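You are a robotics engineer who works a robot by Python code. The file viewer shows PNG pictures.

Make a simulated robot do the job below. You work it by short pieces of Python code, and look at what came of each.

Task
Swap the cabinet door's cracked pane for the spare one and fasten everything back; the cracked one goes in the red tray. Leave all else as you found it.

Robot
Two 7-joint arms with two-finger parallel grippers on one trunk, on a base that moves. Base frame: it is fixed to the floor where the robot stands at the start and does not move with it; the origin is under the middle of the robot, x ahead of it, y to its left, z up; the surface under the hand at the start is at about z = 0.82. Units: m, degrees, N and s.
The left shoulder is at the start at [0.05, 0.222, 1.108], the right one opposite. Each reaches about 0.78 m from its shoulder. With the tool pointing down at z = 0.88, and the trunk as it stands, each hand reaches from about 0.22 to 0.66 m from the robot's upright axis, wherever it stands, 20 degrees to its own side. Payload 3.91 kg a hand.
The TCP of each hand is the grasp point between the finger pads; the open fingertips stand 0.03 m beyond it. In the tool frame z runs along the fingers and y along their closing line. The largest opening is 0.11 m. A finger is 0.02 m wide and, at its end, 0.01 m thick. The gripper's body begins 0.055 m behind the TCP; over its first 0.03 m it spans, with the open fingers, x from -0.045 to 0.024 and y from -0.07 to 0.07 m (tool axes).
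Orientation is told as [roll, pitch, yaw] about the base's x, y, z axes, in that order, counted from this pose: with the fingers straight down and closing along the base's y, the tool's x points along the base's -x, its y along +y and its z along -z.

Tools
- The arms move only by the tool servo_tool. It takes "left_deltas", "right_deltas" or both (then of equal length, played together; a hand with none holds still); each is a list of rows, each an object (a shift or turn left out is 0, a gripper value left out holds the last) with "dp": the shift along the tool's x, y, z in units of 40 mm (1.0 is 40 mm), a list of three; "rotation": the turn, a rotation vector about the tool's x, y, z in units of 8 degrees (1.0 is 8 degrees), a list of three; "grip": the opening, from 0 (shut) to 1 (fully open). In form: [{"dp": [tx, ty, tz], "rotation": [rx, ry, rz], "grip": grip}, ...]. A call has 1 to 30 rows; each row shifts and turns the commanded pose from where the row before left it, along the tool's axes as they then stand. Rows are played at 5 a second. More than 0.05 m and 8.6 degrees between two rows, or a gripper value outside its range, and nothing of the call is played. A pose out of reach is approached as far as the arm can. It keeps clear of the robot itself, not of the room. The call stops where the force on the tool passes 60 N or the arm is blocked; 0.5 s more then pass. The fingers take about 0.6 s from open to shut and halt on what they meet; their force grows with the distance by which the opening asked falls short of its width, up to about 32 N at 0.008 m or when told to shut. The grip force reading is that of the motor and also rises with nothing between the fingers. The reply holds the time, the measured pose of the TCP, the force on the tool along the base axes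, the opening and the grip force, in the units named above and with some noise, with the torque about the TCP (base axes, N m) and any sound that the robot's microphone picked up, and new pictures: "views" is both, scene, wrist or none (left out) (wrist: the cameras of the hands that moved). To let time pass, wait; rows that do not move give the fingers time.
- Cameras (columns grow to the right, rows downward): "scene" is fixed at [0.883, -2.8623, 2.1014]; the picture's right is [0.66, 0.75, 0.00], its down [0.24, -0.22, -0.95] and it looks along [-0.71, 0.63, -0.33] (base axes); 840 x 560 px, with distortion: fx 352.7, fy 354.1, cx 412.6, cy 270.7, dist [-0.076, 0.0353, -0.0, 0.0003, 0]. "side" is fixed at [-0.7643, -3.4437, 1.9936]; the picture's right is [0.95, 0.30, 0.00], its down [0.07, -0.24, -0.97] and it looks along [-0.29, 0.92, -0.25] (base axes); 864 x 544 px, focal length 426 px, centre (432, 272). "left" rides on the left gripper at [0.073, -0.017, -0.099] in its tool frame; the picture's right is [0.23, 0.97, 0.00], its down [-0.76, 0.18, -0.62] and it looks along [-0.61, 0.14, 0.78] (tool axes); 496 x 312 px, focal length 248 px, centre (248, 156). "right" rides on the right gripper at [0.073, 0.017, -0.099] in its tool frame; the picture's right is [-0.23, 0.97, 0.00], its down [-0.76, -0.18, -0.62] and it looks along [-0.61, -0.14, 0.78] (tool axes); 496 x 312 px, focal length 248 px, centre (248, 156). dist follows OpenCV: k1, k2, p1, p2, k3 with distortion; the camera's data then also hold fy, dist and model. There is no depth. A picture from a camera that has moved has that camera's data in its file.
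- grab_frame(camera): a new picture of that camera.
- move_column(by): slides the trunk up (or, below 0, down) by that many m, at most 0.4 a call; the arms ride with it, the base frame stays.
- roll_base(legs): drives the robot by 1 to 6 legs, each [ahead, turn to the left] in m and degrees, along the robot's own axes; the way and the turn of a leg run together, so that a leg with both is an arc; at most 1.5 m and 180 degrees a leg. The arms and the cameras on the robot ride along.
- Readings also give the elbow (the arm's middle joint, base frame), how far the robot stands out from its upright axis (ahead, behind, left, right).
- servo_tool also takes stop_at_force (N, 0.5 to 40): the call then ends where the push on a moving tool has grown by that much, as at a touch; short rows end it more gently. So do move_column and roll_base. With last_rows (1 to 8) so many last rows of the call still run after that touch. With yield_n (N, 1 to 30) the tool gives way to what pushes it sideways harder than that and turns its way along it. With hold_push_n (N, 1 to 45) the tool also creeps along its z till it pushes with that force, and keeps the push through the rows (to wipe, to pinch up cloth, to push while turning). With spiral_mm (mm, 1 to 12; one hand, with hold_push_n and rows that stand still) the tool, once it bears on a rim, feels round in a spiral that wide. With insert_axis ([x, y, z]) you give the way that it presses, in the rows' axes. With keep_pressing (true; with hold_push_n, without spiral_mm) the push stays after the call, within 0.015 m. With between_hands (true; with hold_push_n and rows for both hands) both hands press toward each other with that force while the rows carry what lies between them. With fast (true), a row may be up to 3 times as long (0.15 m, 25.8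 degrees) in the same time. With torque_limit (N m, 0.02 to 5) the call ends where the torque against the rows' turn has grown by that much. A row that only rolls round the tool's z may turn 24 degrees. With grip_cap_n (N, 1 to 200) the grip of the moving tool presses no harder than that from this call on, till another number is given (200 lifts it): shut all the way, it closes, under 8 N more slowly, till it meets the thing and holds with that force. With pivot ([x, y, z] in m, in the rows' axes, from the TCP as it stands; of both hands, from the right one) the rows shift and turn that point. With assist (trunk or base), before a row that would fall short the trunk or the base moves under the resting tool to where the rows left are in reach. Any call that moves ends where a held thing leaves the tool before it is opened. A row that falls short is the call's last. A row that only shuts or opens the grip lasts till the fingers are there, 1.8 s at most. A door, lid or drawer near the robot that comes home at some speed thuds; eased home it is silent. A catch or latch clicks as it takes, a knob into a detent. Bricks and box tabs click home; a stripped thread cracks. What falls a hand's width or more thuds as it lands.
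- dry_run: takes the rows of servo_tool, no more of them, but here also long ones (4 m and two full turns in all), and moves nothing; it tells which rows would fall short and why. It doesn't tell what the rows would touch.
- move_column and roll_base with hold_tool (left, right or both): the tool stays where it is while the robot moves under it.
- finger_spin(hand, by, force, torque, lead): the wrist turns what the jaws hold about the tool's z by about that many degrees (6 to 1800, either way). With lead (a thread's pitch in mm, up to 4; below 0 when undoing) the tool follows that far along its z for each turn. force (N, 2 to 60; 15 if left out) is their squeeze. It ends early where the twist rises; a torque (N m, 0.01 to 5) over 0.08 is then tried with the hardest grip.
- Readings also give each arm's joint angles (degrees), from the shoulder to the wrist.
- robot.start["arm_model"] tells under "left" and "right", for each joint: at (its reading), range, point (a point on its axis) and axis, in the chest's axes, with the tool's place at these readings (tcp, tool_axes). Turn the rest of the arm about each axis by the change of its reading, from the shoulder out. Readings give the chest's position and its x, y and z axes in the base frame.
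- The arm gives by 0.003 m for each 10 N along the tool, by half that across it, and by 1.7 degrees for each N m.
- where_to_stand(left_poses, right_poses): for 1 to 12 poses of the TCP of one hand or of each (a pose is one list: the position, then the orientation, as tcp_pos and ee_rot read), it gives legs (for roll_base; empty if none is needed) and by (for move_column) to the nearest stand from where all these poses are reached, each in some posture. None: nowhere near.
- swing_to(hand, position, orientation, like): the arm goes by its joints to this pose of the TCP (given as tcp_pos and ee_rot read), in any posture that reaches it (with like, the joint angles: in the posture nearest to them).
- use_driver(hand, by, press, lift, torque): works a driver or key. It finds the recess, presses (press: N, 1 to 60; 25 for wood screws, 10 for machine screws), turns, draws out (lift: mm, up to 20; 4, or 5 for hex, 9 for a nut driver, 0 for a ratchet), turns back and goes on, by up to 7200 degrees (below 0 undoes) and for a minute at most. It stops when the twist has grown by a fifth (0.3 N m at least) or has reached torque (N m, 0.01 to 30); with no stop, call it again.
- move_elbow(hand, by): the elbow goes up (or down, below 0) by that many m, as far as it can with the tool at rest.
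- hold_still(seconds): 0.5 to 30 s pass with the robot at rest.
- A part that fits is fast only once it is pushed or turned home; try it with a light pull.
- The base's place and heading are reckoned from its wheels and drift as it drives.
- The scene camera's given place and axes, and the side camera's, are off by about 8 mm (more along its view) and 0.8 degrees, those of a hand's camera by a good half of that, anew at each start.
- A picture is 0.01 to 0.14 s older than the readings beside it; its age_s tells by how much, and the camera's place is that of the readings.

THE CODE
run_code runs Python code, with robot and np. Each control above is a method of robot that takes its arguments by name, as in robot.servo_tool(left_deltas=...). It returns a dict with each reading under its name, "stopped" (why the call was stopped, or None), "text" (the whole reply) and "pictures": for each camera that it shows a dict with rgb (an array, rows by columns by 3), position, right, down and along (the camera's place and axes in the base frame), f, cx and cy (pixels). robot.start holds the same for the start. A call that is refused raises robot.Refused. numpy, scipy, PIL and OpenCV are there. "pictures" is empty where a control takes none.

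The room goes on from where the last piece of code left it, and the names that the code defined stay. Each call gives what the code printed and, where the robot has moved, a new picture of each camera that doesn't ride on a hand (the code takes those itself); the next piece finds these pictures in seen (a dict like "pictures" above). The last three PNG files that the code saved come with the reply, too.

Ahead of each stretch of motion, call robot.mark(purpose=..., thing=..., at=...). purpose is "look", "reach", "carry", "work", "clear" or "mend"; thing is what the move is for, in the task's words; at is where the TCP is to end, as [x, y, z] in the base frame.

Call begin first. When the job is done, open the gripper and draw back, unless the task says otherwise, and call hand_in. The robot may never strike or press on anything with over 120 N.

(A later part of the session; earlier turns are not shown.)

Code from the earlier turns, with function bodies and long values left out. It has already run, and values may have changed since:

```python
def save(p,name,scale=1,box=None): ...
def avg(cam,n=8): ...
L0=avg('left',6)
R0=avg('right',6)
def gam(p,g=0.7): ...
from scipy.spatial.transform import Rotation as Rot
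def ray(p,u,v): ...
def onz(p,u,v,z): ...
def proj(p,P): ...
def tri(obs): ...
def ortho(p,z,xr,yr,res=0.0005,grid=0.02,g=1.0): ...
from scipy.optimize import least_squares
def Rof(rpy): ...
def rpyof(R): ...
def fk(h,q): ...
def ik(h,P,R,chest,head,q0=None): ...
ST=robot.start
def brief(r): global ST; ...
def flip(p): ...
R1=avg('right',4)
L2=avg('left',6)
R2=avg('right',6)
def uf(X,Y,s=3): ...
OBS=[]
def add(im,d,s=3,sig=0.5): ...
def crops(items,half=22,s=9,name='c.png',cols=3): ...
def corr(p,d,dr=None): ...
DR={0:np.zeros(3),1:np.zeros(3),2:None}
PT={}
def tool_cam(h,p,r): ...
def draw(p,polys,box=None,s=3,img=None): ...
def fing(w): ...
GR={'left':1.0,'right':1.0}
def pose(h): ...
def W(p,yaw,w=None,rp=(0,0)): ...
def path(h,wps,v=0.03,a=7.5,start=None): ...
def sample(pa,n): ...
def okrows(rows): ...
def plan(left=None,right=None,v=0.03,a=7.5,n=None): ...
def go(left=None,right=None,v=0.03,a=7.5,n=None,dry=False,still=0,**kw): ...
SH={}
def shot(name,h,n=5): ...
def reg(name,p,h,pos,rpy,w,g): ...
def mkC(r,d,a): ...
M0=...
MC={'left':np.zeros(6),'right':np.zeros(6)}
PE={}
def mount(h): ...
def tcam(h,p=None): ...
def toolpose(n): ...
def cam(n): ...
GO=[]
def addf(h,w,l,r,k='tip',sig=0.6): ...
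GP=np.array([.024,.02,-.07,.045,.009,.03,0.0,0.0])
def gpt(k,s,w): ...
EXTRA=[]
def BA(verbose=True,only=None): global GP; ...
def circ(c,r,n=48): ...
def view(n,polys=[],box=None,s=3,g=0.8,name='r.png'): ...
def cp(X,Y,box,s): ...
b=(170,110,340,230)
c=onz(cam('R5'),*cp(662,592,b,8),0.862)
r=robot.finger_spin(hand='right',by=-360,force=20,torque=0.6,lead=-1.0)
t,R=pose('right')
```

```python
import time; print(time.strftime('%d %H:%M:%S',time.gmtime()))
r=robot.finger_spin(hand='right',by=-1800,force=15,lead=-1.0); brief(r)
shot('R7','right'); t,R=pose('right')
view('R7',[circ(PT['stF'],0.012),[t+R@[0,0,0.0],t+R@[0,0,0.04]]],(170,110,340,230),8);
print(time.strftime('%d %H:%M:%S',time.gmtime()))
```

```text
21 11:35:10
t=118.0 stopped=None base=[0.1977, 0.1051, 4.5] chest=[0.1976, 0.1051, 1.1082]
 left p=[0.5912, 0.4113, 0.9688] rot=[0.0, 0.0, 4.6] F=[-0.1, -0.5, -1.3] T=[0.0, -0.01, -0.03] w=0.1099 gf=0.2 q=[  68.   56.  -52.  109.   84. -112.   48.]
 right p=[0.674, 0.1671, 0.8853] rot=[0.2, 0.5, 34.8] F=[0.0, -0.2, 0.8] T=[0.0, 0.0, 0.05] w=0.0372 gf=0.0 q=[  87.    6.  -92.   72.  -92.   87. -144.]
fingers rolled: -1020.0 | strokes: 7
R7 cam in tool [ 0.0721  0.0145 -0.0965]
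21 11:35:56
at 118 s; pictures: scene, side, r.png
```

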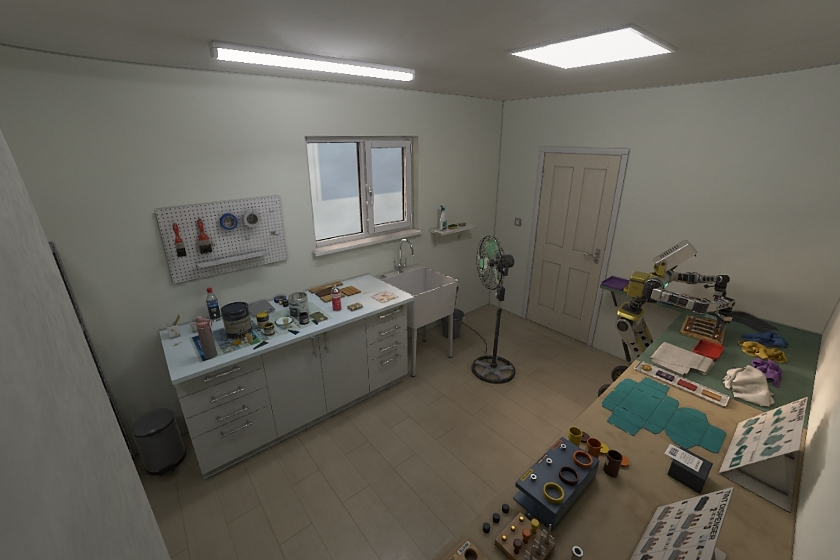

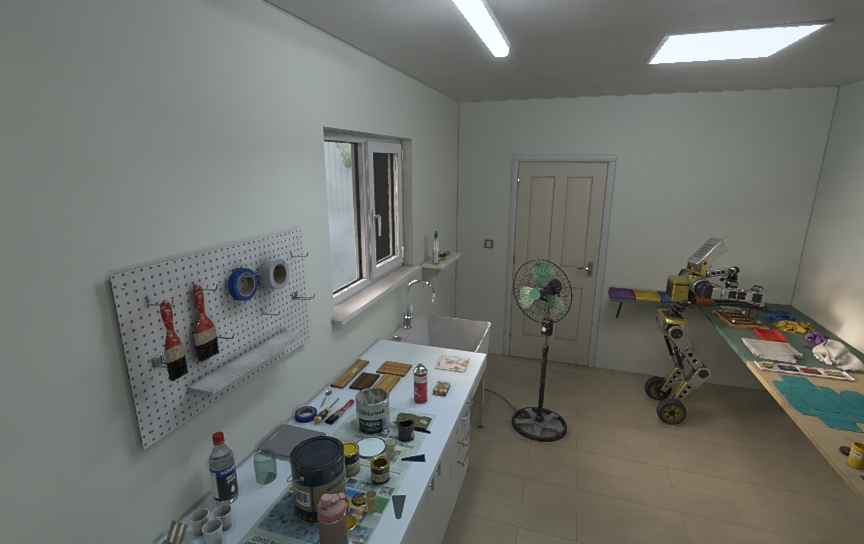

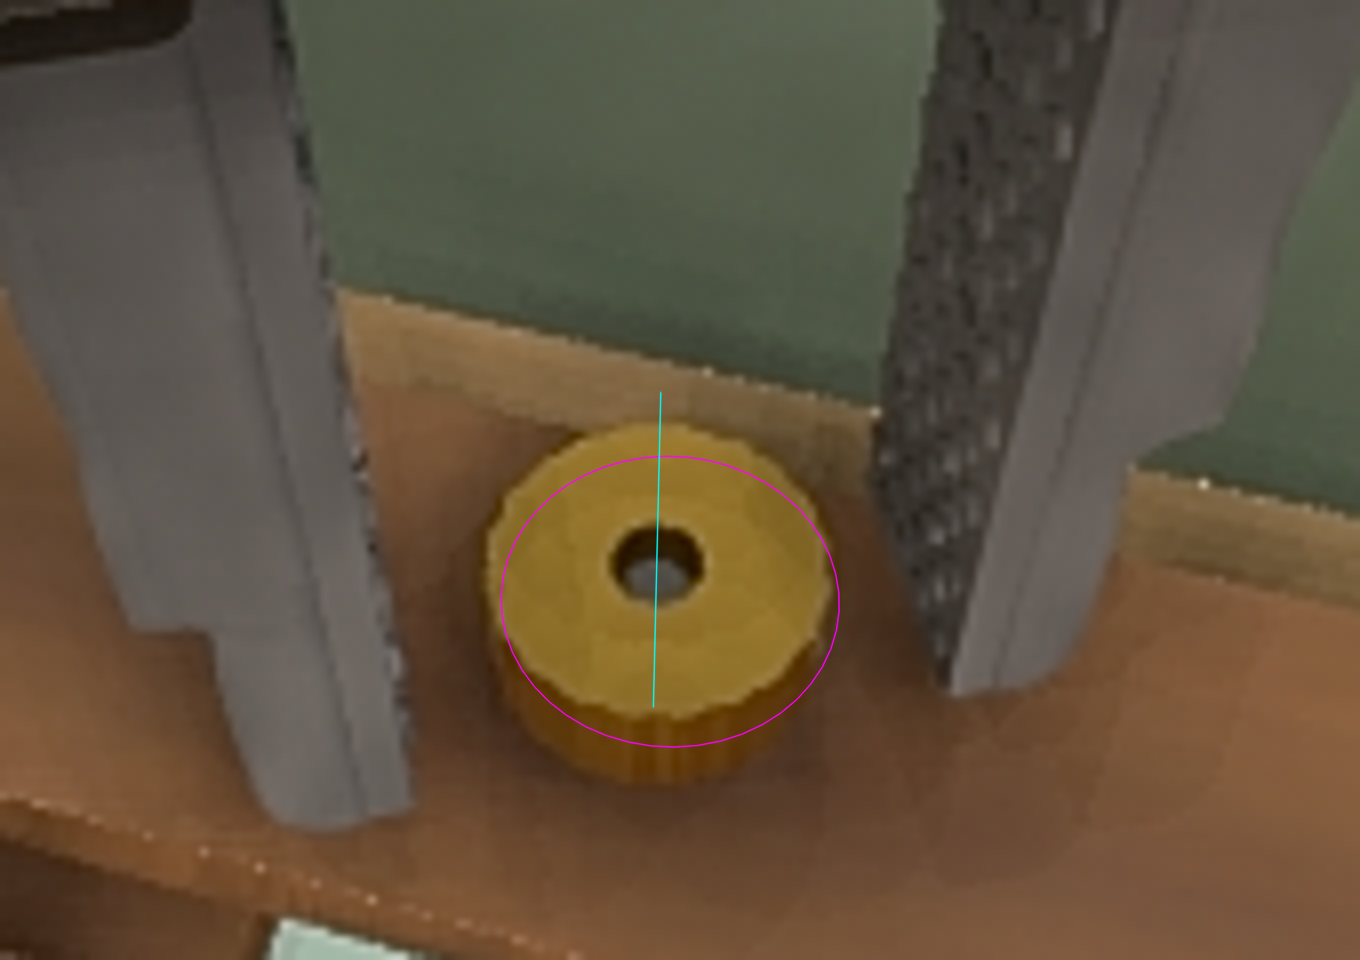

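```python
tot=1380
r=robot.finger_spin(hand='right',by=-1800,force=15,lead=-1.0); brief(r)
shot('R8','right'); t,R=pose('right')
view('R8',[[t+R@[0,0,0.0],t+R@[0,0,0.04]]],(170,110,340,230),6);
```

```text
t=133.8 stopped=it has come off its thread and is still held base=[0.1977, 0.1051, 4.5] chest=[0.1976, 0.1051, 1.1082]
 left p=[0.5912, 0.4113, 0.9688] rot=[0.0, 0.0, 4.6] F=[0.3, 0.2, 0.0] T=[-0.01, 0.01, 0.0] w=0.1099 gf=0.0 q=[  68.   56.  -52.  109.   84. -112.   48.]
 right p=[0.6757, 0.1678, 0.8915] rot=[0.5, 0.5, 34.8] F=[0.1, 0.7, -0.2] T=[-0.02, 0.0, 0.0] w=0.0231 gf=14.9 q=[  87.    6.  -91.   72.  -91.   88. -144.]
fingers rolled: -180.0 | strokes: 2 | stopped: it has come off its thread and is still held
R8 cam in tool [ 0.0752  0.0161 -0.0975]
at 134 s; pictures: scene, side, r.png
```

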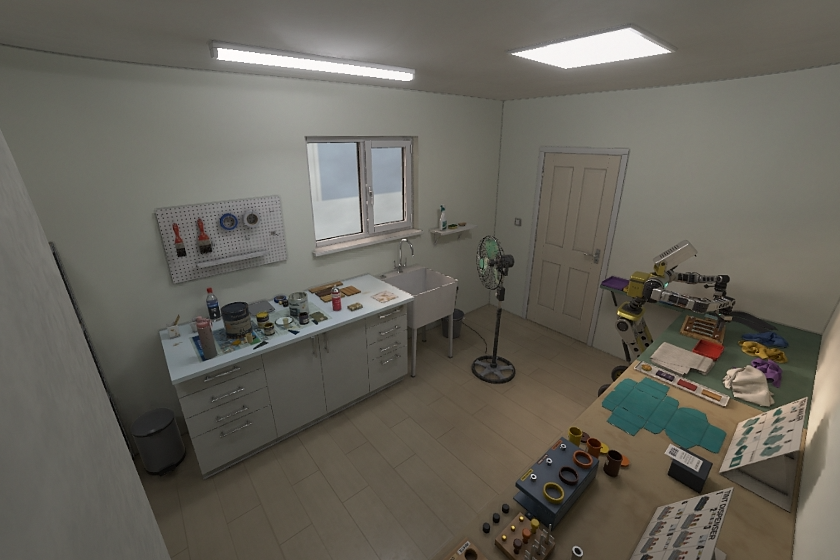

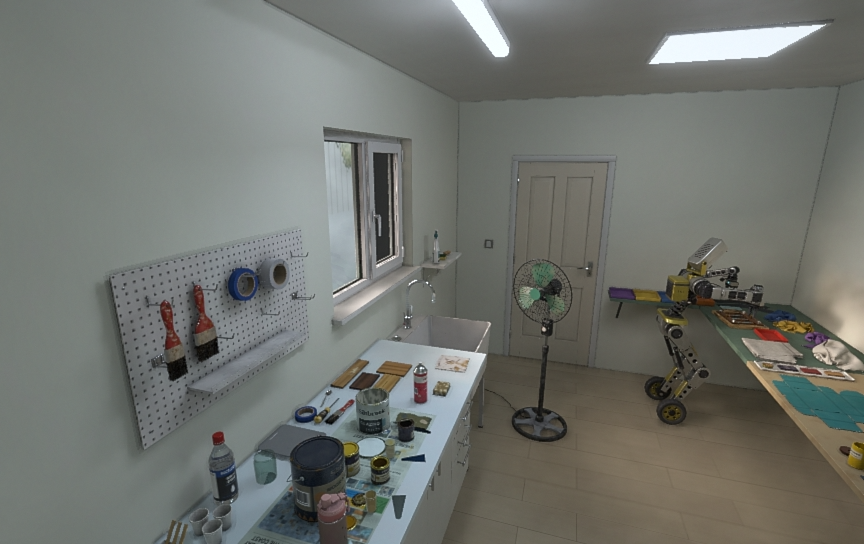

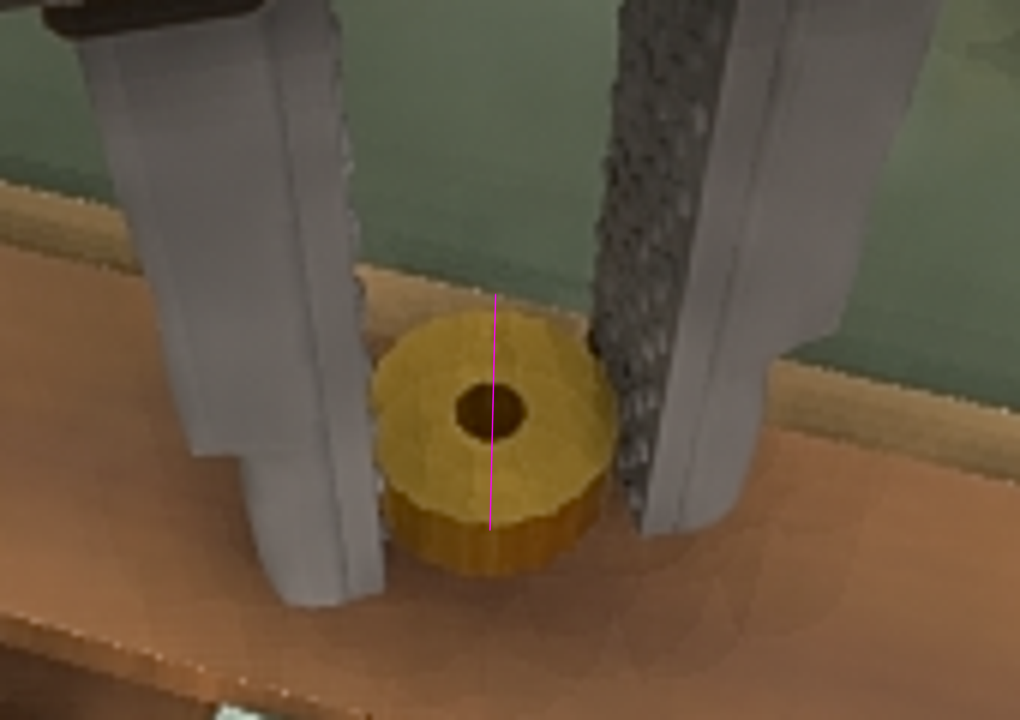

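```python
_sample=sample
def plan(left=None,right=None,v=0.03,a=7.5,n=None):
    wp={h:w for h,w in(('left',left),('right',right)) if w}
    for h in wp: GR[h]=ST[h+'_gripper_width']/0.11
    pas={h:path(h,w,v,a) for h,w in wp.items()}
    n=n or max(1,int(np.ceil(max(p[0][-1] for p in pas.values())+1)))
    while True:
        rows={h:sample(p,n) for h,p in pas.items()}
        if all(okrows(r) for r in rows.values()): break
        n+=1
    for h in wp:
        if all(w[2] is None for w in wp[h]):
            for r in rows[h]: r.pop('grip')
    return rows,n
def go(left=None,right=None,v=0.03,a=7.5,n=None,dry=False,still=0,**kw):
    rows,n=plan(left,right,v,a,n)
    for h in rows: rows[h]+=[dict(dp=[0,0,0])]*still
    if dry:
        print(n,robot.dry_run(**{h+'_deltas':r for h,r in rows.items()})['text']); return
    assert n+still<=30,n
    r=robot.servo_tool(**{h+'_deltas':r for h,r in rows.items()},**kw)
    brief(r); return r
def brief(r):
    global ST
    old=ST; ST=r
    s='t=%.1f stopped=%s chest=%s'%(r['time'],r['stopped'],r['chest position'])
    for h in('left','right'):
        if np.abs(np.array(r[h+'_joint angles'])-old[h+'_joint angles']).max()>0.15 or abs(r[h+'_gripper_width']-old[h+'_gripper_width'])>3e-4 or np.linalg.norm(r[h+'_contact_force'])>2.5:
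            s+='\n %s p=%s rot=%s F=%s T=%s w=%s gf=%s q=%s'%(h,r[h+'_tcp_pos'],r[h+'_ee_rot'],r[h+'_contact_force'],r[h+'_torque'],r[h+'_gripper_width'],r[h+'_grasp_force'],np.round(r[h+'_joint angles']))
    known=('time','left_','right_','trunk travel','robot x','stands out','chest ')
    ex=[l for l in r['text'].split('\n') if not l.startswith(known)]
    print(s); 
    if ex: print(' | '.join(ex))
LOG={'nutF_off':(ST['right_tcp_pos'],ST['right_ee_rot'])}
p=np.array(ST['right_tcp_pos'])
robot.mark(purpose='carry',thing='far thumb nut',at=[0.565,-0.085,0.853])
go(right=[W(p+[0,0,0.014],34.8,rp=(.5,.5))],n=2)
rw=[W(p+[-0.015,-0.03,0.03],28),W((0.58,-0.05,0.915),-10),W((0.565,-0.085,0.868),-20)]
lw=[W((0.55,0.29,0.955),-35,0.075)]
go(left=lw,right=rw,dry=True)
go(left=lw,right=rw,still=1); shot('L9','left'); shot('R9','right')
view('L9',name='l.png'); view('R9');
```

```text
t=134.7 stopped=None chest=[0.1976, 0.1051, 1.1082]
 right p=[0.6741, 0.1685, 0.9047] rot=[0.5, 0.5, 34.8] F=[-0.4, -0.2, 0.1] T=[-0.02, 0.0, -0.05] w=0.0228 gf=31.1 q=[  89.    6.  -90.   73.  -90.   89. -144.]
right joints allow a turn about the tool's z of: [310.0, -20.0]
12 every row is in reach
t=137.9 stopped=None chest=[0.1996, 0.1067, 1.1098]
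 left p=[0.5495, 0.2908, 0.954] rot=[0.2, 0.1, -34.8] F=[-0.2, 0.3, 0.6] T=[0.0, 0.05, 0.06] w=0.0747 gf=0.1 q=[  82.   46.  -73.  121.   90. -102.   35.]
 right p=[0.5648, -0.089, 0.8693] rot=[-0.2, 0.3, -19.9] F=[0.0, 0.1, 0.3] T=[0.01, 0.0, -0.02] w=0.0228 gf=31.3 q=[ 83.  61. -93. 125. -98.  85. -91.]
left joints allow a turn about the tool's z of: [200.0, -130.0] | right joints allow a turn about the tool's z of: [260.0, -80.0]
L9 cam in tool [ 0.0737 -0.018  -0.1006]
R9 cam in tool [ 0.0729  0.0166 -0.0978]
at 138 s; pictures: scene, side, l.png, r.png
```

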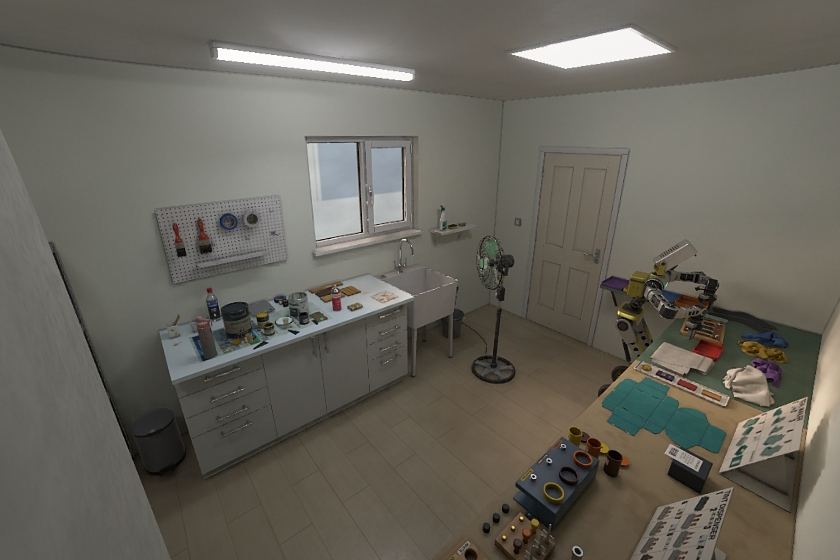

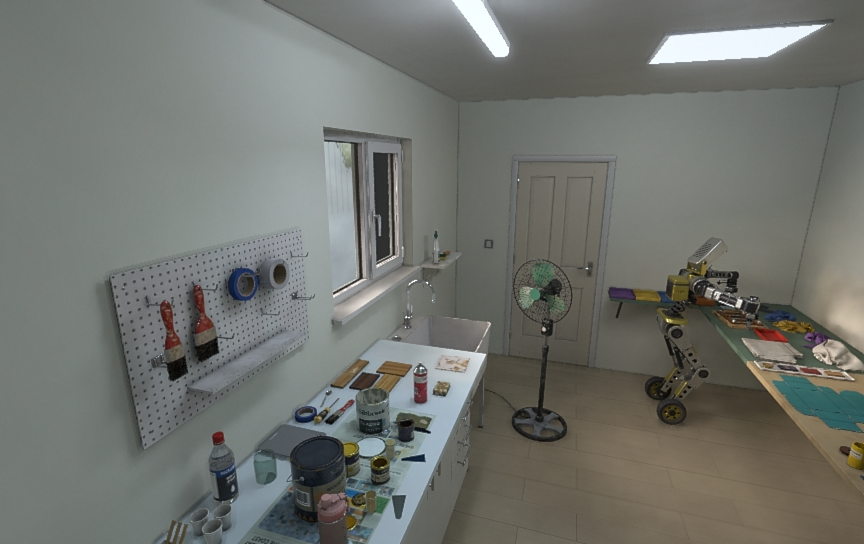

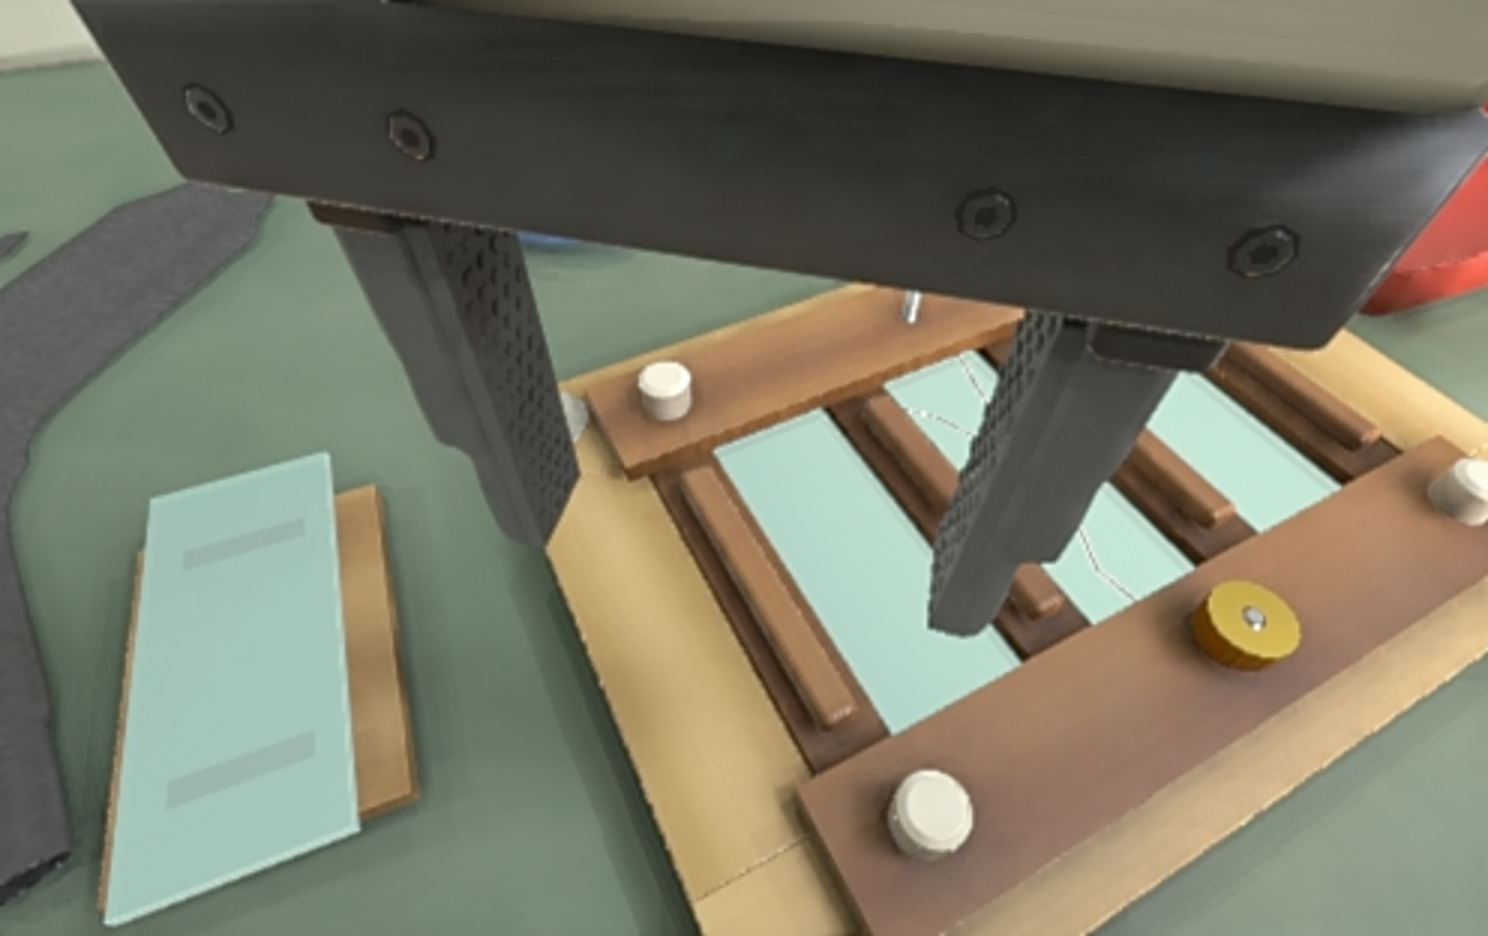

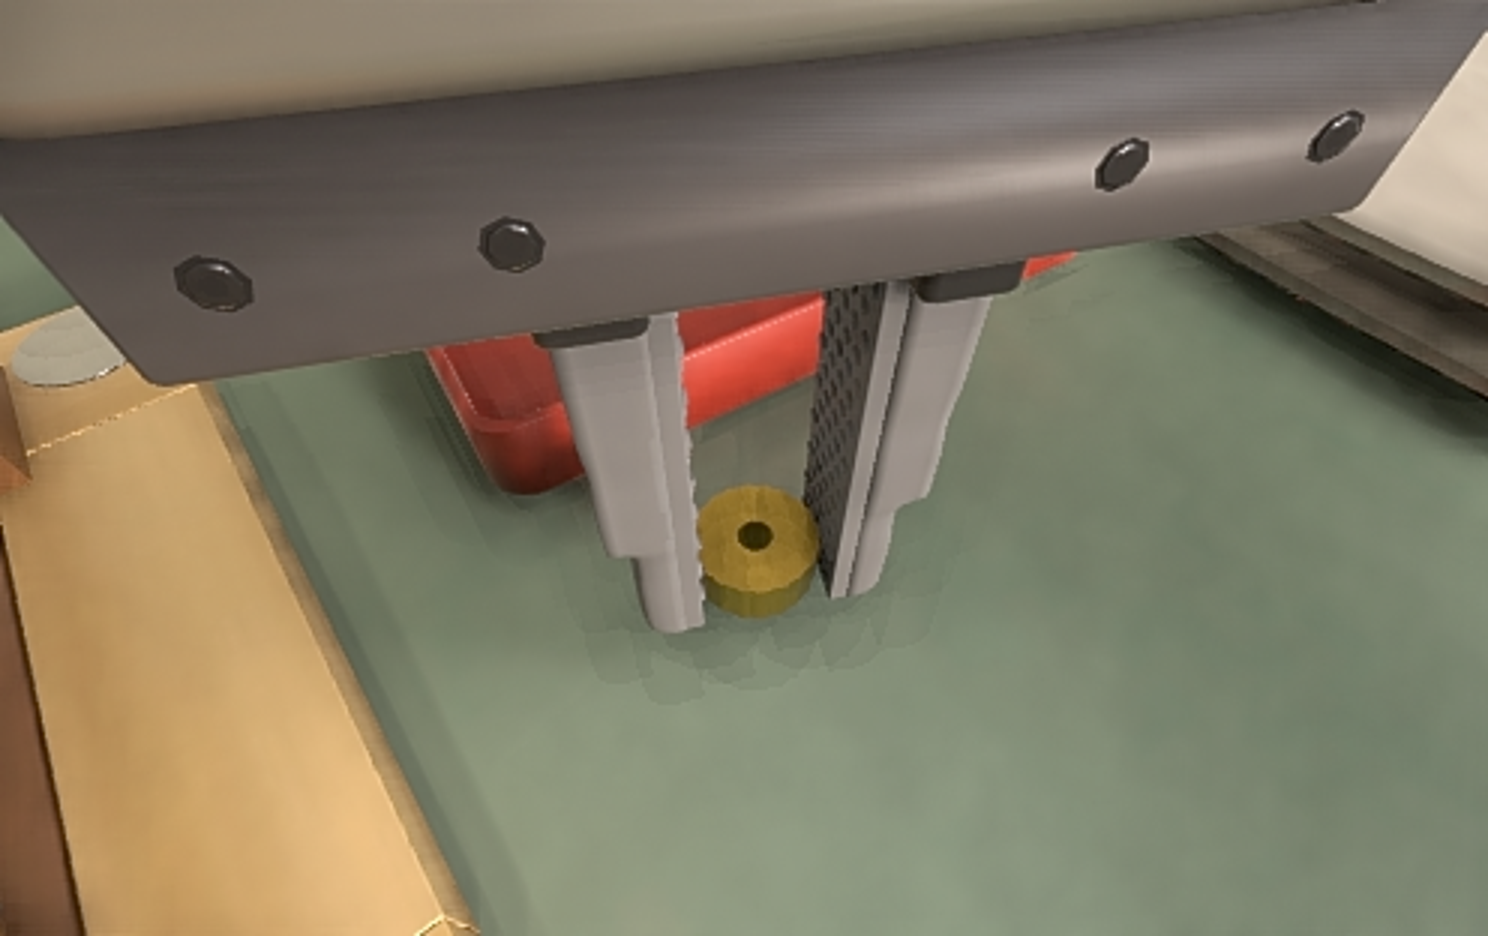

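```python
go(right=[W((0.565,-0.089,0.848),-20)],v=0.003,stop_at_force=2.5)
LOG['nutF_down']=(ST['right_tcp_pos'],ST['right_ee_rot'])
add('L9',dict(stN=(1254,617),kNL=(932,808),kFL=(665,379),bnFL=(799,787),sNR=(360,829),sNL=(106,922),sFL=(151,499),sFR=(329,453),wNR=(415,794),wFR=(377,485),bfNL=(627,468),c2=(1098,569),bnFR=(1441,434),jNL=(694,900)))
add('L2',dict(sFL=(712,441),sFR=(854,476),sNL=(556,791)))
addf('left',.0747,(544,547),(928,627)); addf('left',.0747,(580,473),(933,543),'tipb',1.3); addf('right',.0228,(705,623),(833,597))
BA(only=['stN','stF','sNR','sNL','sFL','sFR','crack','bnFL','bnFR','wNR'])
```

```text
t=140.1 stopped=stopped in row 8 (right hand): the force on the tool changed by as much as was asked; the commanded pose now lies on the row's line, as far along as the tool got chest=[0.1996, 0.1067, 1.1098]
 right p=[0.5661, -0.0866, 0.8523] rot=[0.1, -0.5, -19.7] F=[0.4, 0.5, -1.4] T=[0.0, 0.0, 0.04] w=0.0228 gf=31.4 q=[  81.   61.  -94.  125. -101.   83.  -90.]
right joints allow a turn about the tool's z of: [260.0, -80.0] | stopped in row 8 (right hand): the force on the tool changed by as much as was asked; the commanded pose now lies on the row's line, as far along as the tool got
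rms 0.6770407612939053 grip res [-0.4 -1.5  0.2 -0.8  0.1  0.3 -0.6  1.1 -0.2 -0.1 -0.1  0.1 -0.1  0.5 -0.2 -0.1  0.9  0.2  0.3  0.3  0.2  0.4  0.2  0.7  0.1  0.6 -0.5 -0.4 -0.1  0.3 -0.6
 -1.3  0.3 -0.4 -0.1  1.3 -0.  -1.1 -0.3 -0.6 -0.2  0.3 -0.6  0.7 -0.5  0.6  1.2 -2.   0.1  0.3  0.6 -0.1  0.4 -0.1 -0.4  0.1  1.2 -0.4  1.5 -0.1]
left [ 4.9 -0.9  0.4] [ 0.4   0.26 -0.16] sd [0.7 0.3 1.7] [0.09 0.19 0.12]
right [-0.3  2.1  0.8] [-0.09  0.21 -0.24] sd [0.7 0.3 1.7] [0.08 0.19 0.11]
GP [ 21.9  25.5 -64.1  46.5   9.6  29.6   1.   -0.3] drift [-0.0008 -0.0032  0.0048] [-0.0006  0.0001  0.001 ]
{'L0': [-0.0, -0.0, 0.1], 'L2': [-0.3, 0.1, -0.2], 'L9': [-0.3, -0.1, 0.3], 'R0': [0.0, -0.0, -0.0], 'R1': [-0.0, 0.0, 0.1], 'R2': [0.8, 1.1, 0.0], 'R3': [-0.4, -1.3, 0.1], 'R4': [0.0, 0.1, -0.4], 'R5': [0.2, 0.1, -0.0]}
bnFL [0.5183 0.2869 0.8496] [0.9 0.6 2.3]
bnFR [0.5448 0.0171 0.8464] [0.8 1.6 2.3]
crack [0.6083 0.1602 0.8311] [0.6 0.6 1.9]
sFL [0.6909 0.4553 0.8427] [2.7 1.6 3.3]
sFR [0.695  0.3985 0.8377] [2.6 0.9 3.3]
sNL [0.554  0.4541 0.8432] [1.  1.2 2.8]
sNR [0.5558 0.3977 0.8369] [0.8 0.7 2.3]
stF [0.6738 0.1664 0.8625] [0.5 0.7 2. ]
stN [0.5103 0.1508 0.8627] [0.7 0.6 1.8]
wNR [0.5648 0.386  0.8252] [0.9 0.7 2.3]
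bad [('R1', 'kFR', array([-1.4, -0. ])), ('L9', 'bnFL', array([ 0.2, -1.1])), ('L9', 'wNR', array([-0.3,  1.4]))]
at 140 s; pictures: scene, side
```

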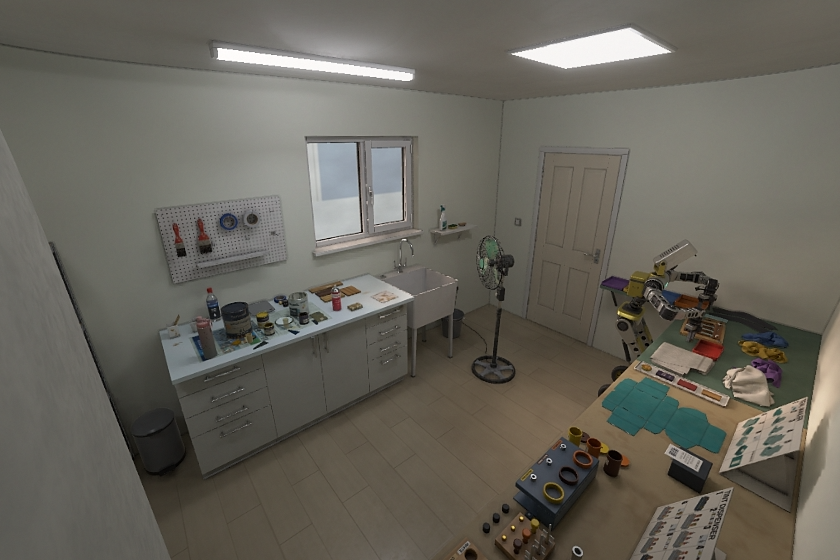

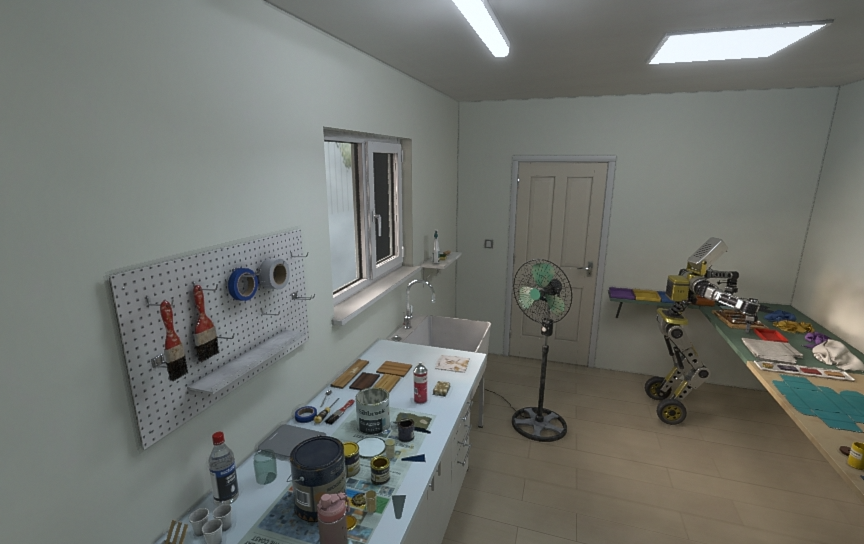

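```python
robot.mark(purpose='clear',thing='far thumb nut',at=[0.61,-0.06,0.93])
p=np.array(ST['right_tcp_pos'])
go(right=[W(p,-19.7,0.038,rp=(.1,-.5))],n=1)
shot('R10','right')
robot.mark(purpose='reach',thing='near thumb nut of the cabinet door',at=[0.5103,0.1508,0.881])
go(right=[W(p+[0,0,0.03],-24,0.045),W((0.62,-0.06,0.935),-60,0.06)],left=[W((0.5103,0.1508,0.915),-85,0.042)],still=1)
shot('L11','left'); shot('R11','right')
view('L11',[circ(PT['stN'],0.012)],name='l.png'); view('R11');
```

```text
t=140.6 stopped=None chest=[0.1996, 0.1067, 1.1098]
 right p=[0.5661, -0.0866, 0.8522] rot=[0.1, -0.4, -19.7] F=[-0.9, -0.2, 0.0] T=[0.0, -0.03, 0.0] w=0.0376 gf=0.0 q=[  81.   61.  -94.  125. -101.   83.  -90.]
right joints allow a turn about the tool's z of: [260.0, -80.0]
R10 cam in tool [ 0.0711  0.016  -0.0976]
t=143.0 stopped=None chest=[0.1996, 0.1068, 1.1099]
 left p=[0.5102, 0.1508, 0.9147] rot=[0.2, 0.2, -84.9] F=[-0.4, 0.1, 0.2] T=[-0.01, -0.01, -0.02] w=0.0422 gf=0.1 q=[  79.   20.  -81.  118.   83. -100.    8.]
 right p=[0.6217, -0.0614, 0.9361] rot=[-0.4, 0.2, -60.1] F=[0.1, -1.0, -0.1] T=[-0.04, -0.02, -0.01] w=0.0597 gf=0.1 q=[ 89.  51. -86. 112. -89.  94. -54.]
left joints allow a turn about the tool's z of: [180.0, -160.0] | right joints allow a turn about the tool's z of: [220.0, -110.0]
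L11 cam in tool [ 0.0718 -0.0172 -0.0999]
R11 cam in tool [ 0.0741  0.0166 -0.0974]
at 143 s; pictures: scene, side, l.png, r.png
```

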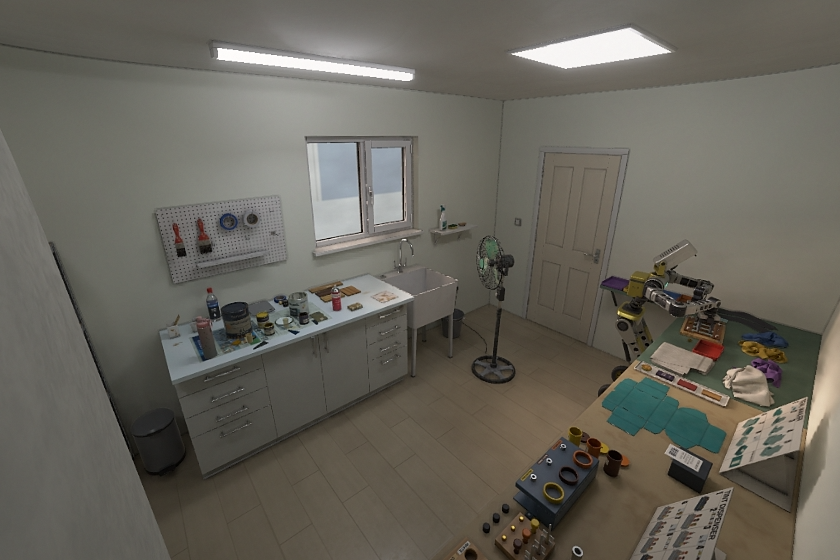

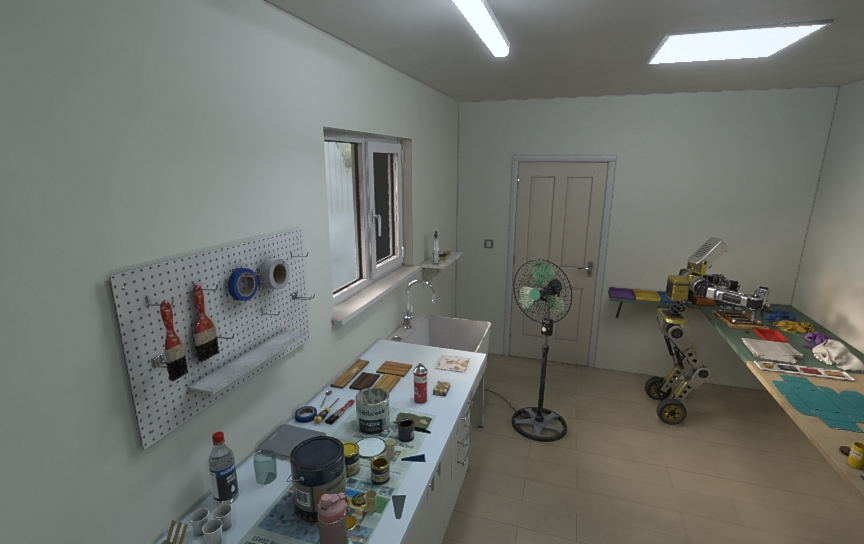

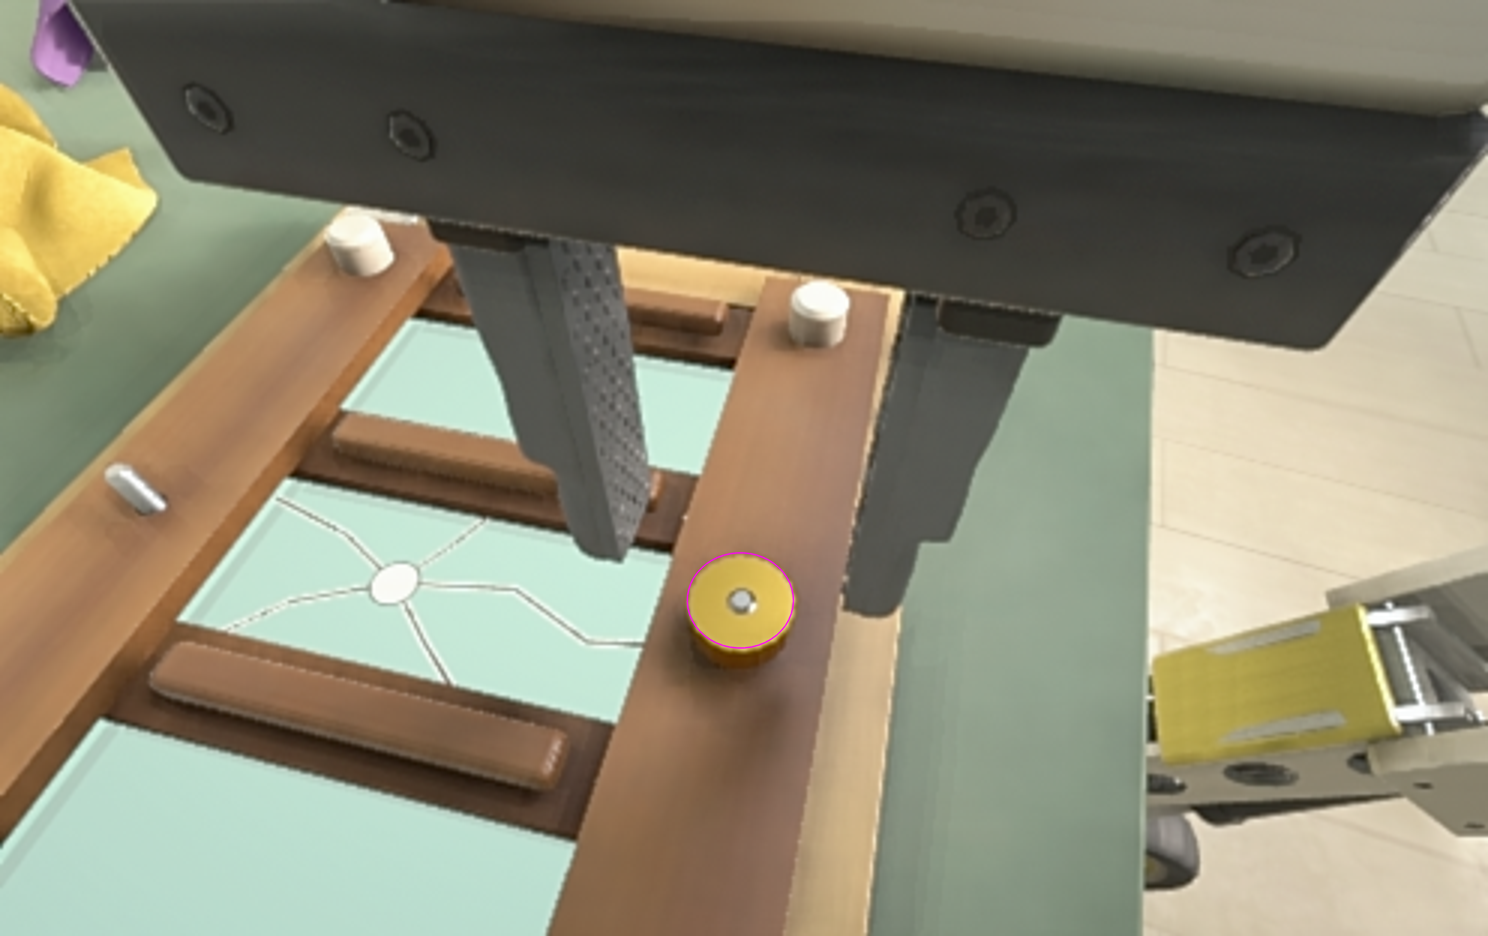

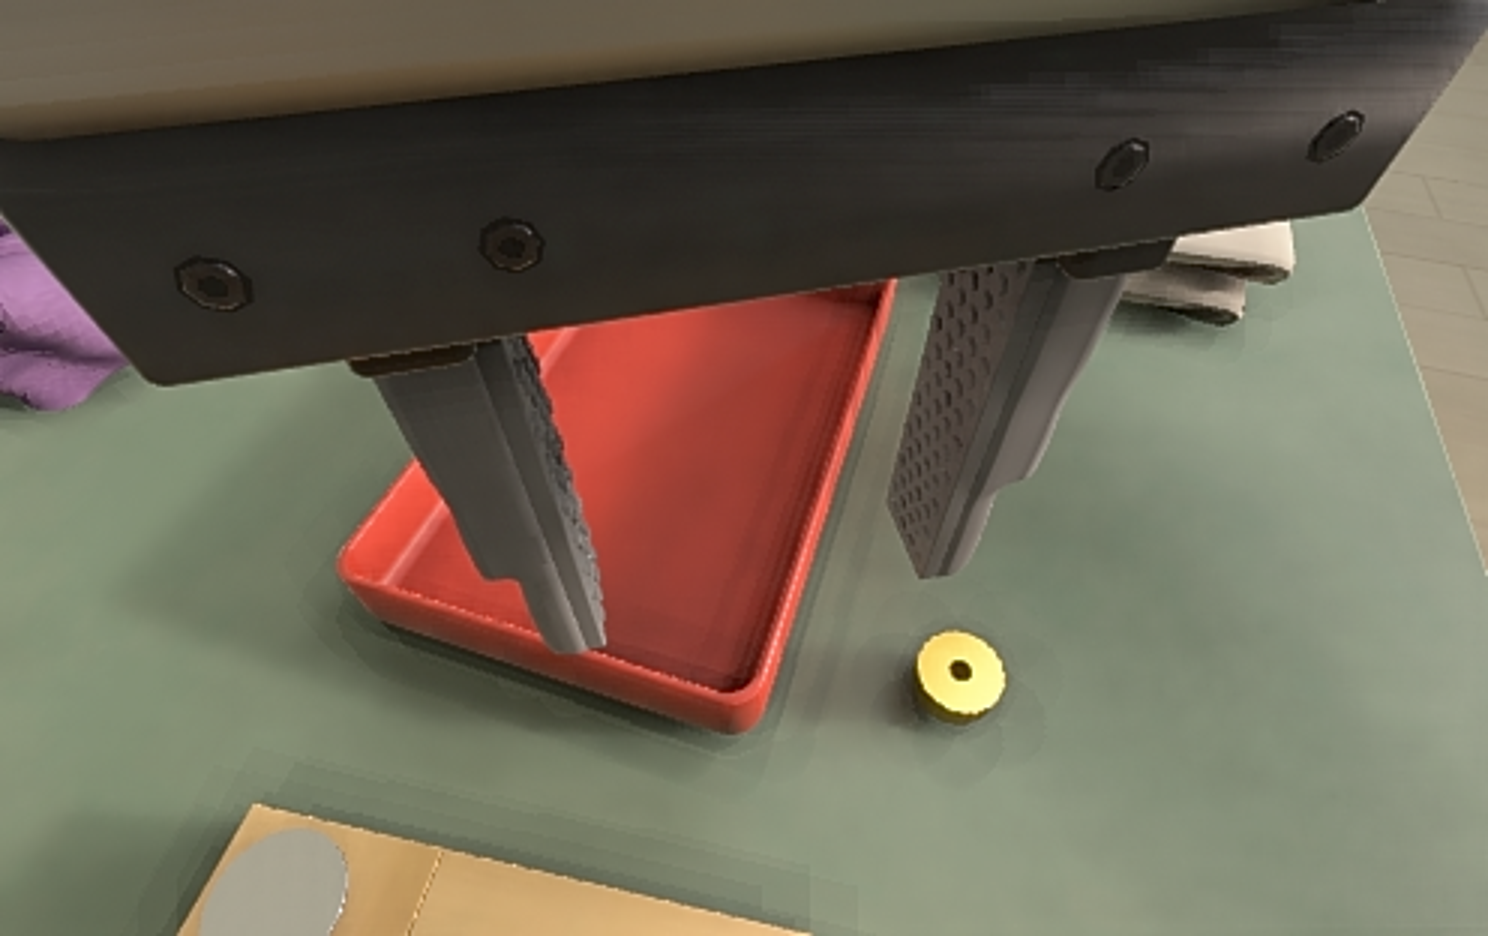

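```python
shot('L11','left',16)
a=view('L11',[],(20,140,80,190),12,1.0,None); b=view('L9',[],(275,80,335,130),12,1.0,None)
save(np.hstack([a,b]),'c.png')
save(ortho(cam('L11'),0.848,(0.44,0.74),(-0.02,0.26),0.00025,0.02),'l.png')
```

```text
L11 cam in tool [ 0.0718 -0.0172 -0.0999]
at 143 s; pictures: c.png, l.png
```

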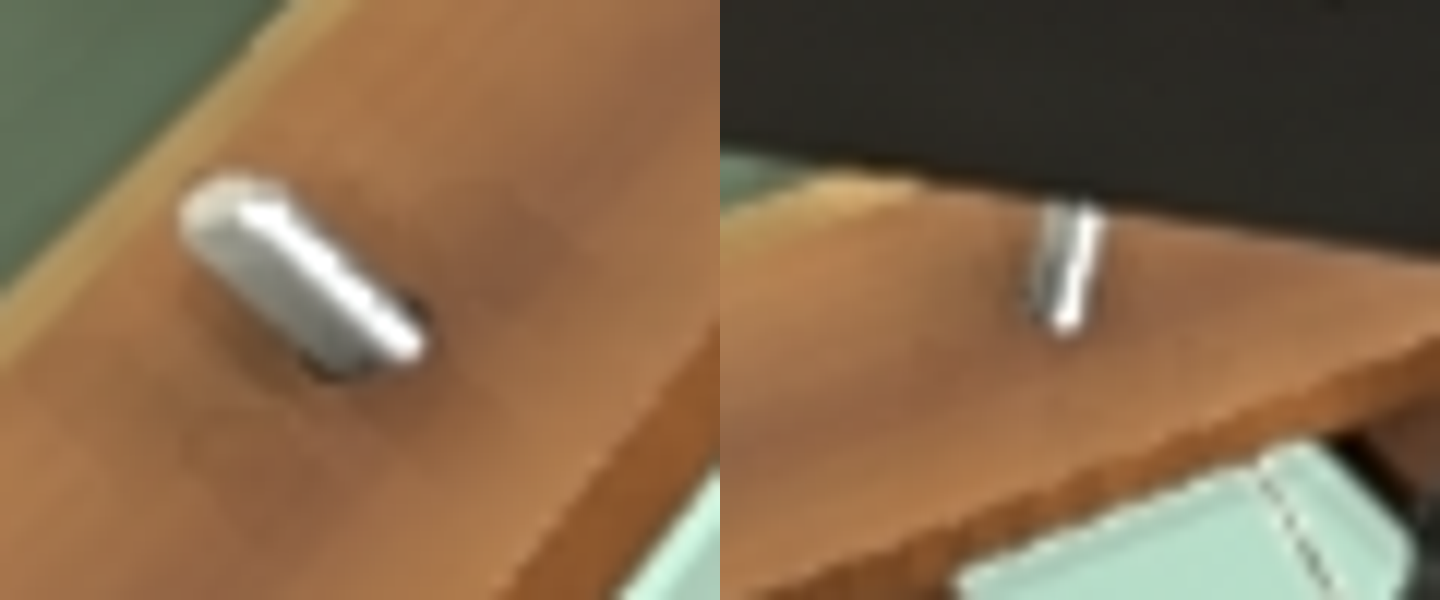

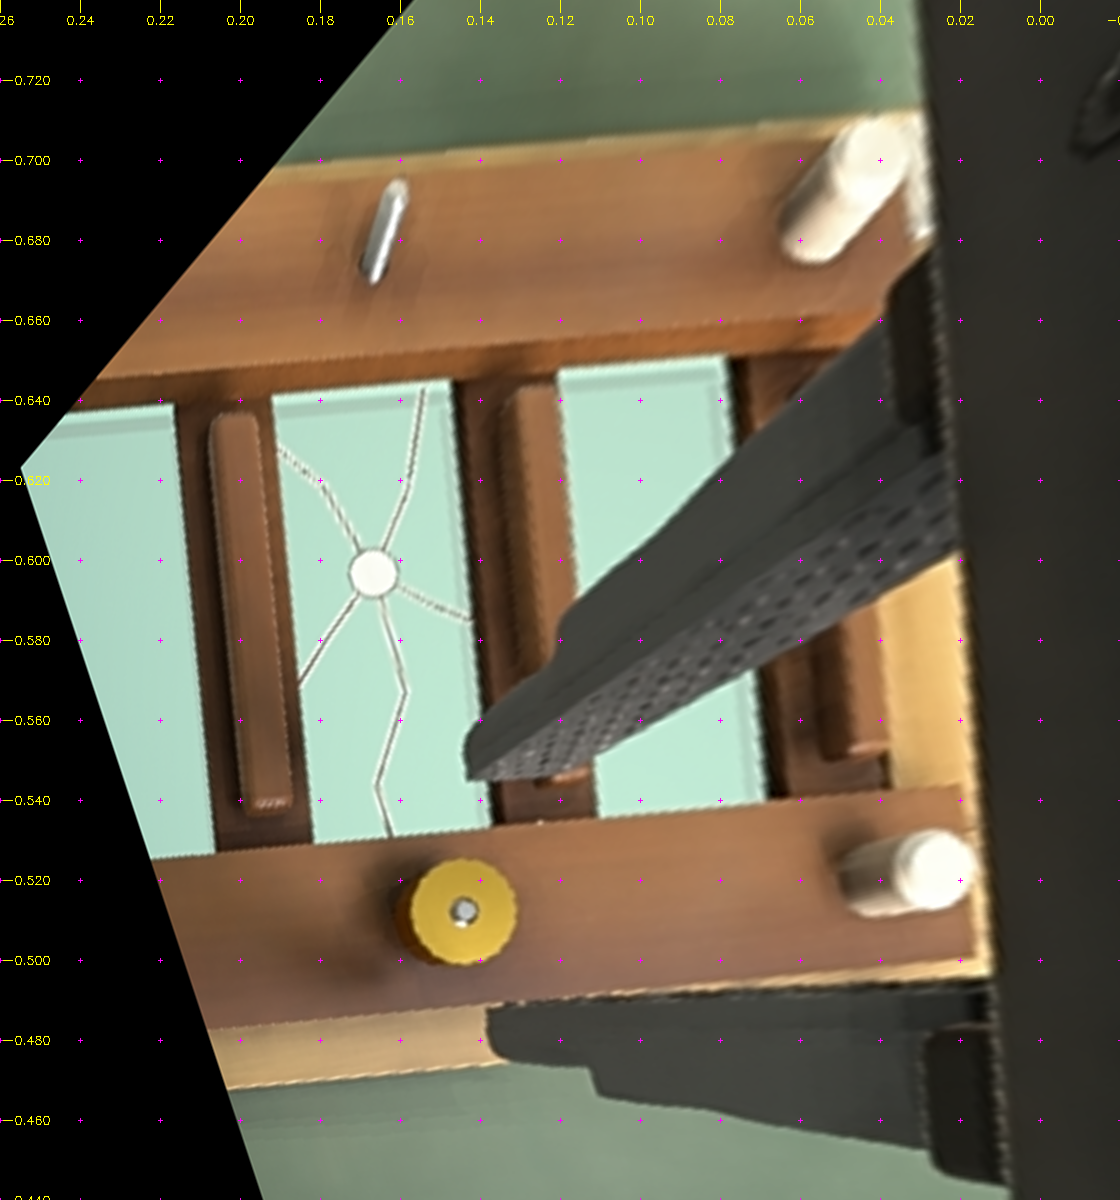

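```python
add('L11',dict(stN=(741,601),crack=(394,583),c1=(517,589),c2=(587,641),bnFR=(767,277),bnNR=(889,294),kNR=(820,296),kFR=(353,228)))
add('R11',dict(dFR=(255,803),jFR=(441,850)))
addf('left',.0422,(622,559),(843,607))
BA(verbose=False); print(PT['stN'],PT['stF'])
def nutcenter(n,z,guess=None,r=0.012):
    # fit the outline of the brass top face
    p=cam(n); c=np.array([guess[0],guess[1],z]); 
    im=ortho(p,z,(c[0]-.02,c[0]+.02),(c[1]-.02,c[1]+.02),0.0001,None).astype(float)
    return im
c=onz(cam('L11'),*uf(741,601),0.8625); print(c)
go(left=[W((c[0],c[1],0.8815),-85,0.034)],v=0.008,still=1,stop_at_force=6); shot('L12','left')
t,R=pose('left'); view('L12',[circ(PT['stN'],0.012),circ(PT['stN'],0.003),[t+R@[0,0,0.0],t+R@[0,0,0.04]]],(160,110,330,230),8,name='l.png');
```

```text
[0.51050013 0.15098455 0.86265438] [0.67397472 0.16656533 0.86267567]
[0.51039274 0.15096025 0.8625    ]
t=144.9 stopped=None chest=[0.1996, 0.1067, 1.1099]
 left p=[0.509, 0.1495, 0.8821] rot=[-0.1, 0.0, -84.9] F=[0.5, 0.2, 0.9] T=[0.01, 0.01, 0.02] w=0.0346 gf=0.1 q=[ 76.  20. -84. 118.  78. -97.   7.]
left joints allow a turn about the tool's z of: [180.0, -170.0]
L12 cam in tool [ 0.0739 -0.0173 -0.1005]
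at 145 s; pictures: scene, side, l.png
```

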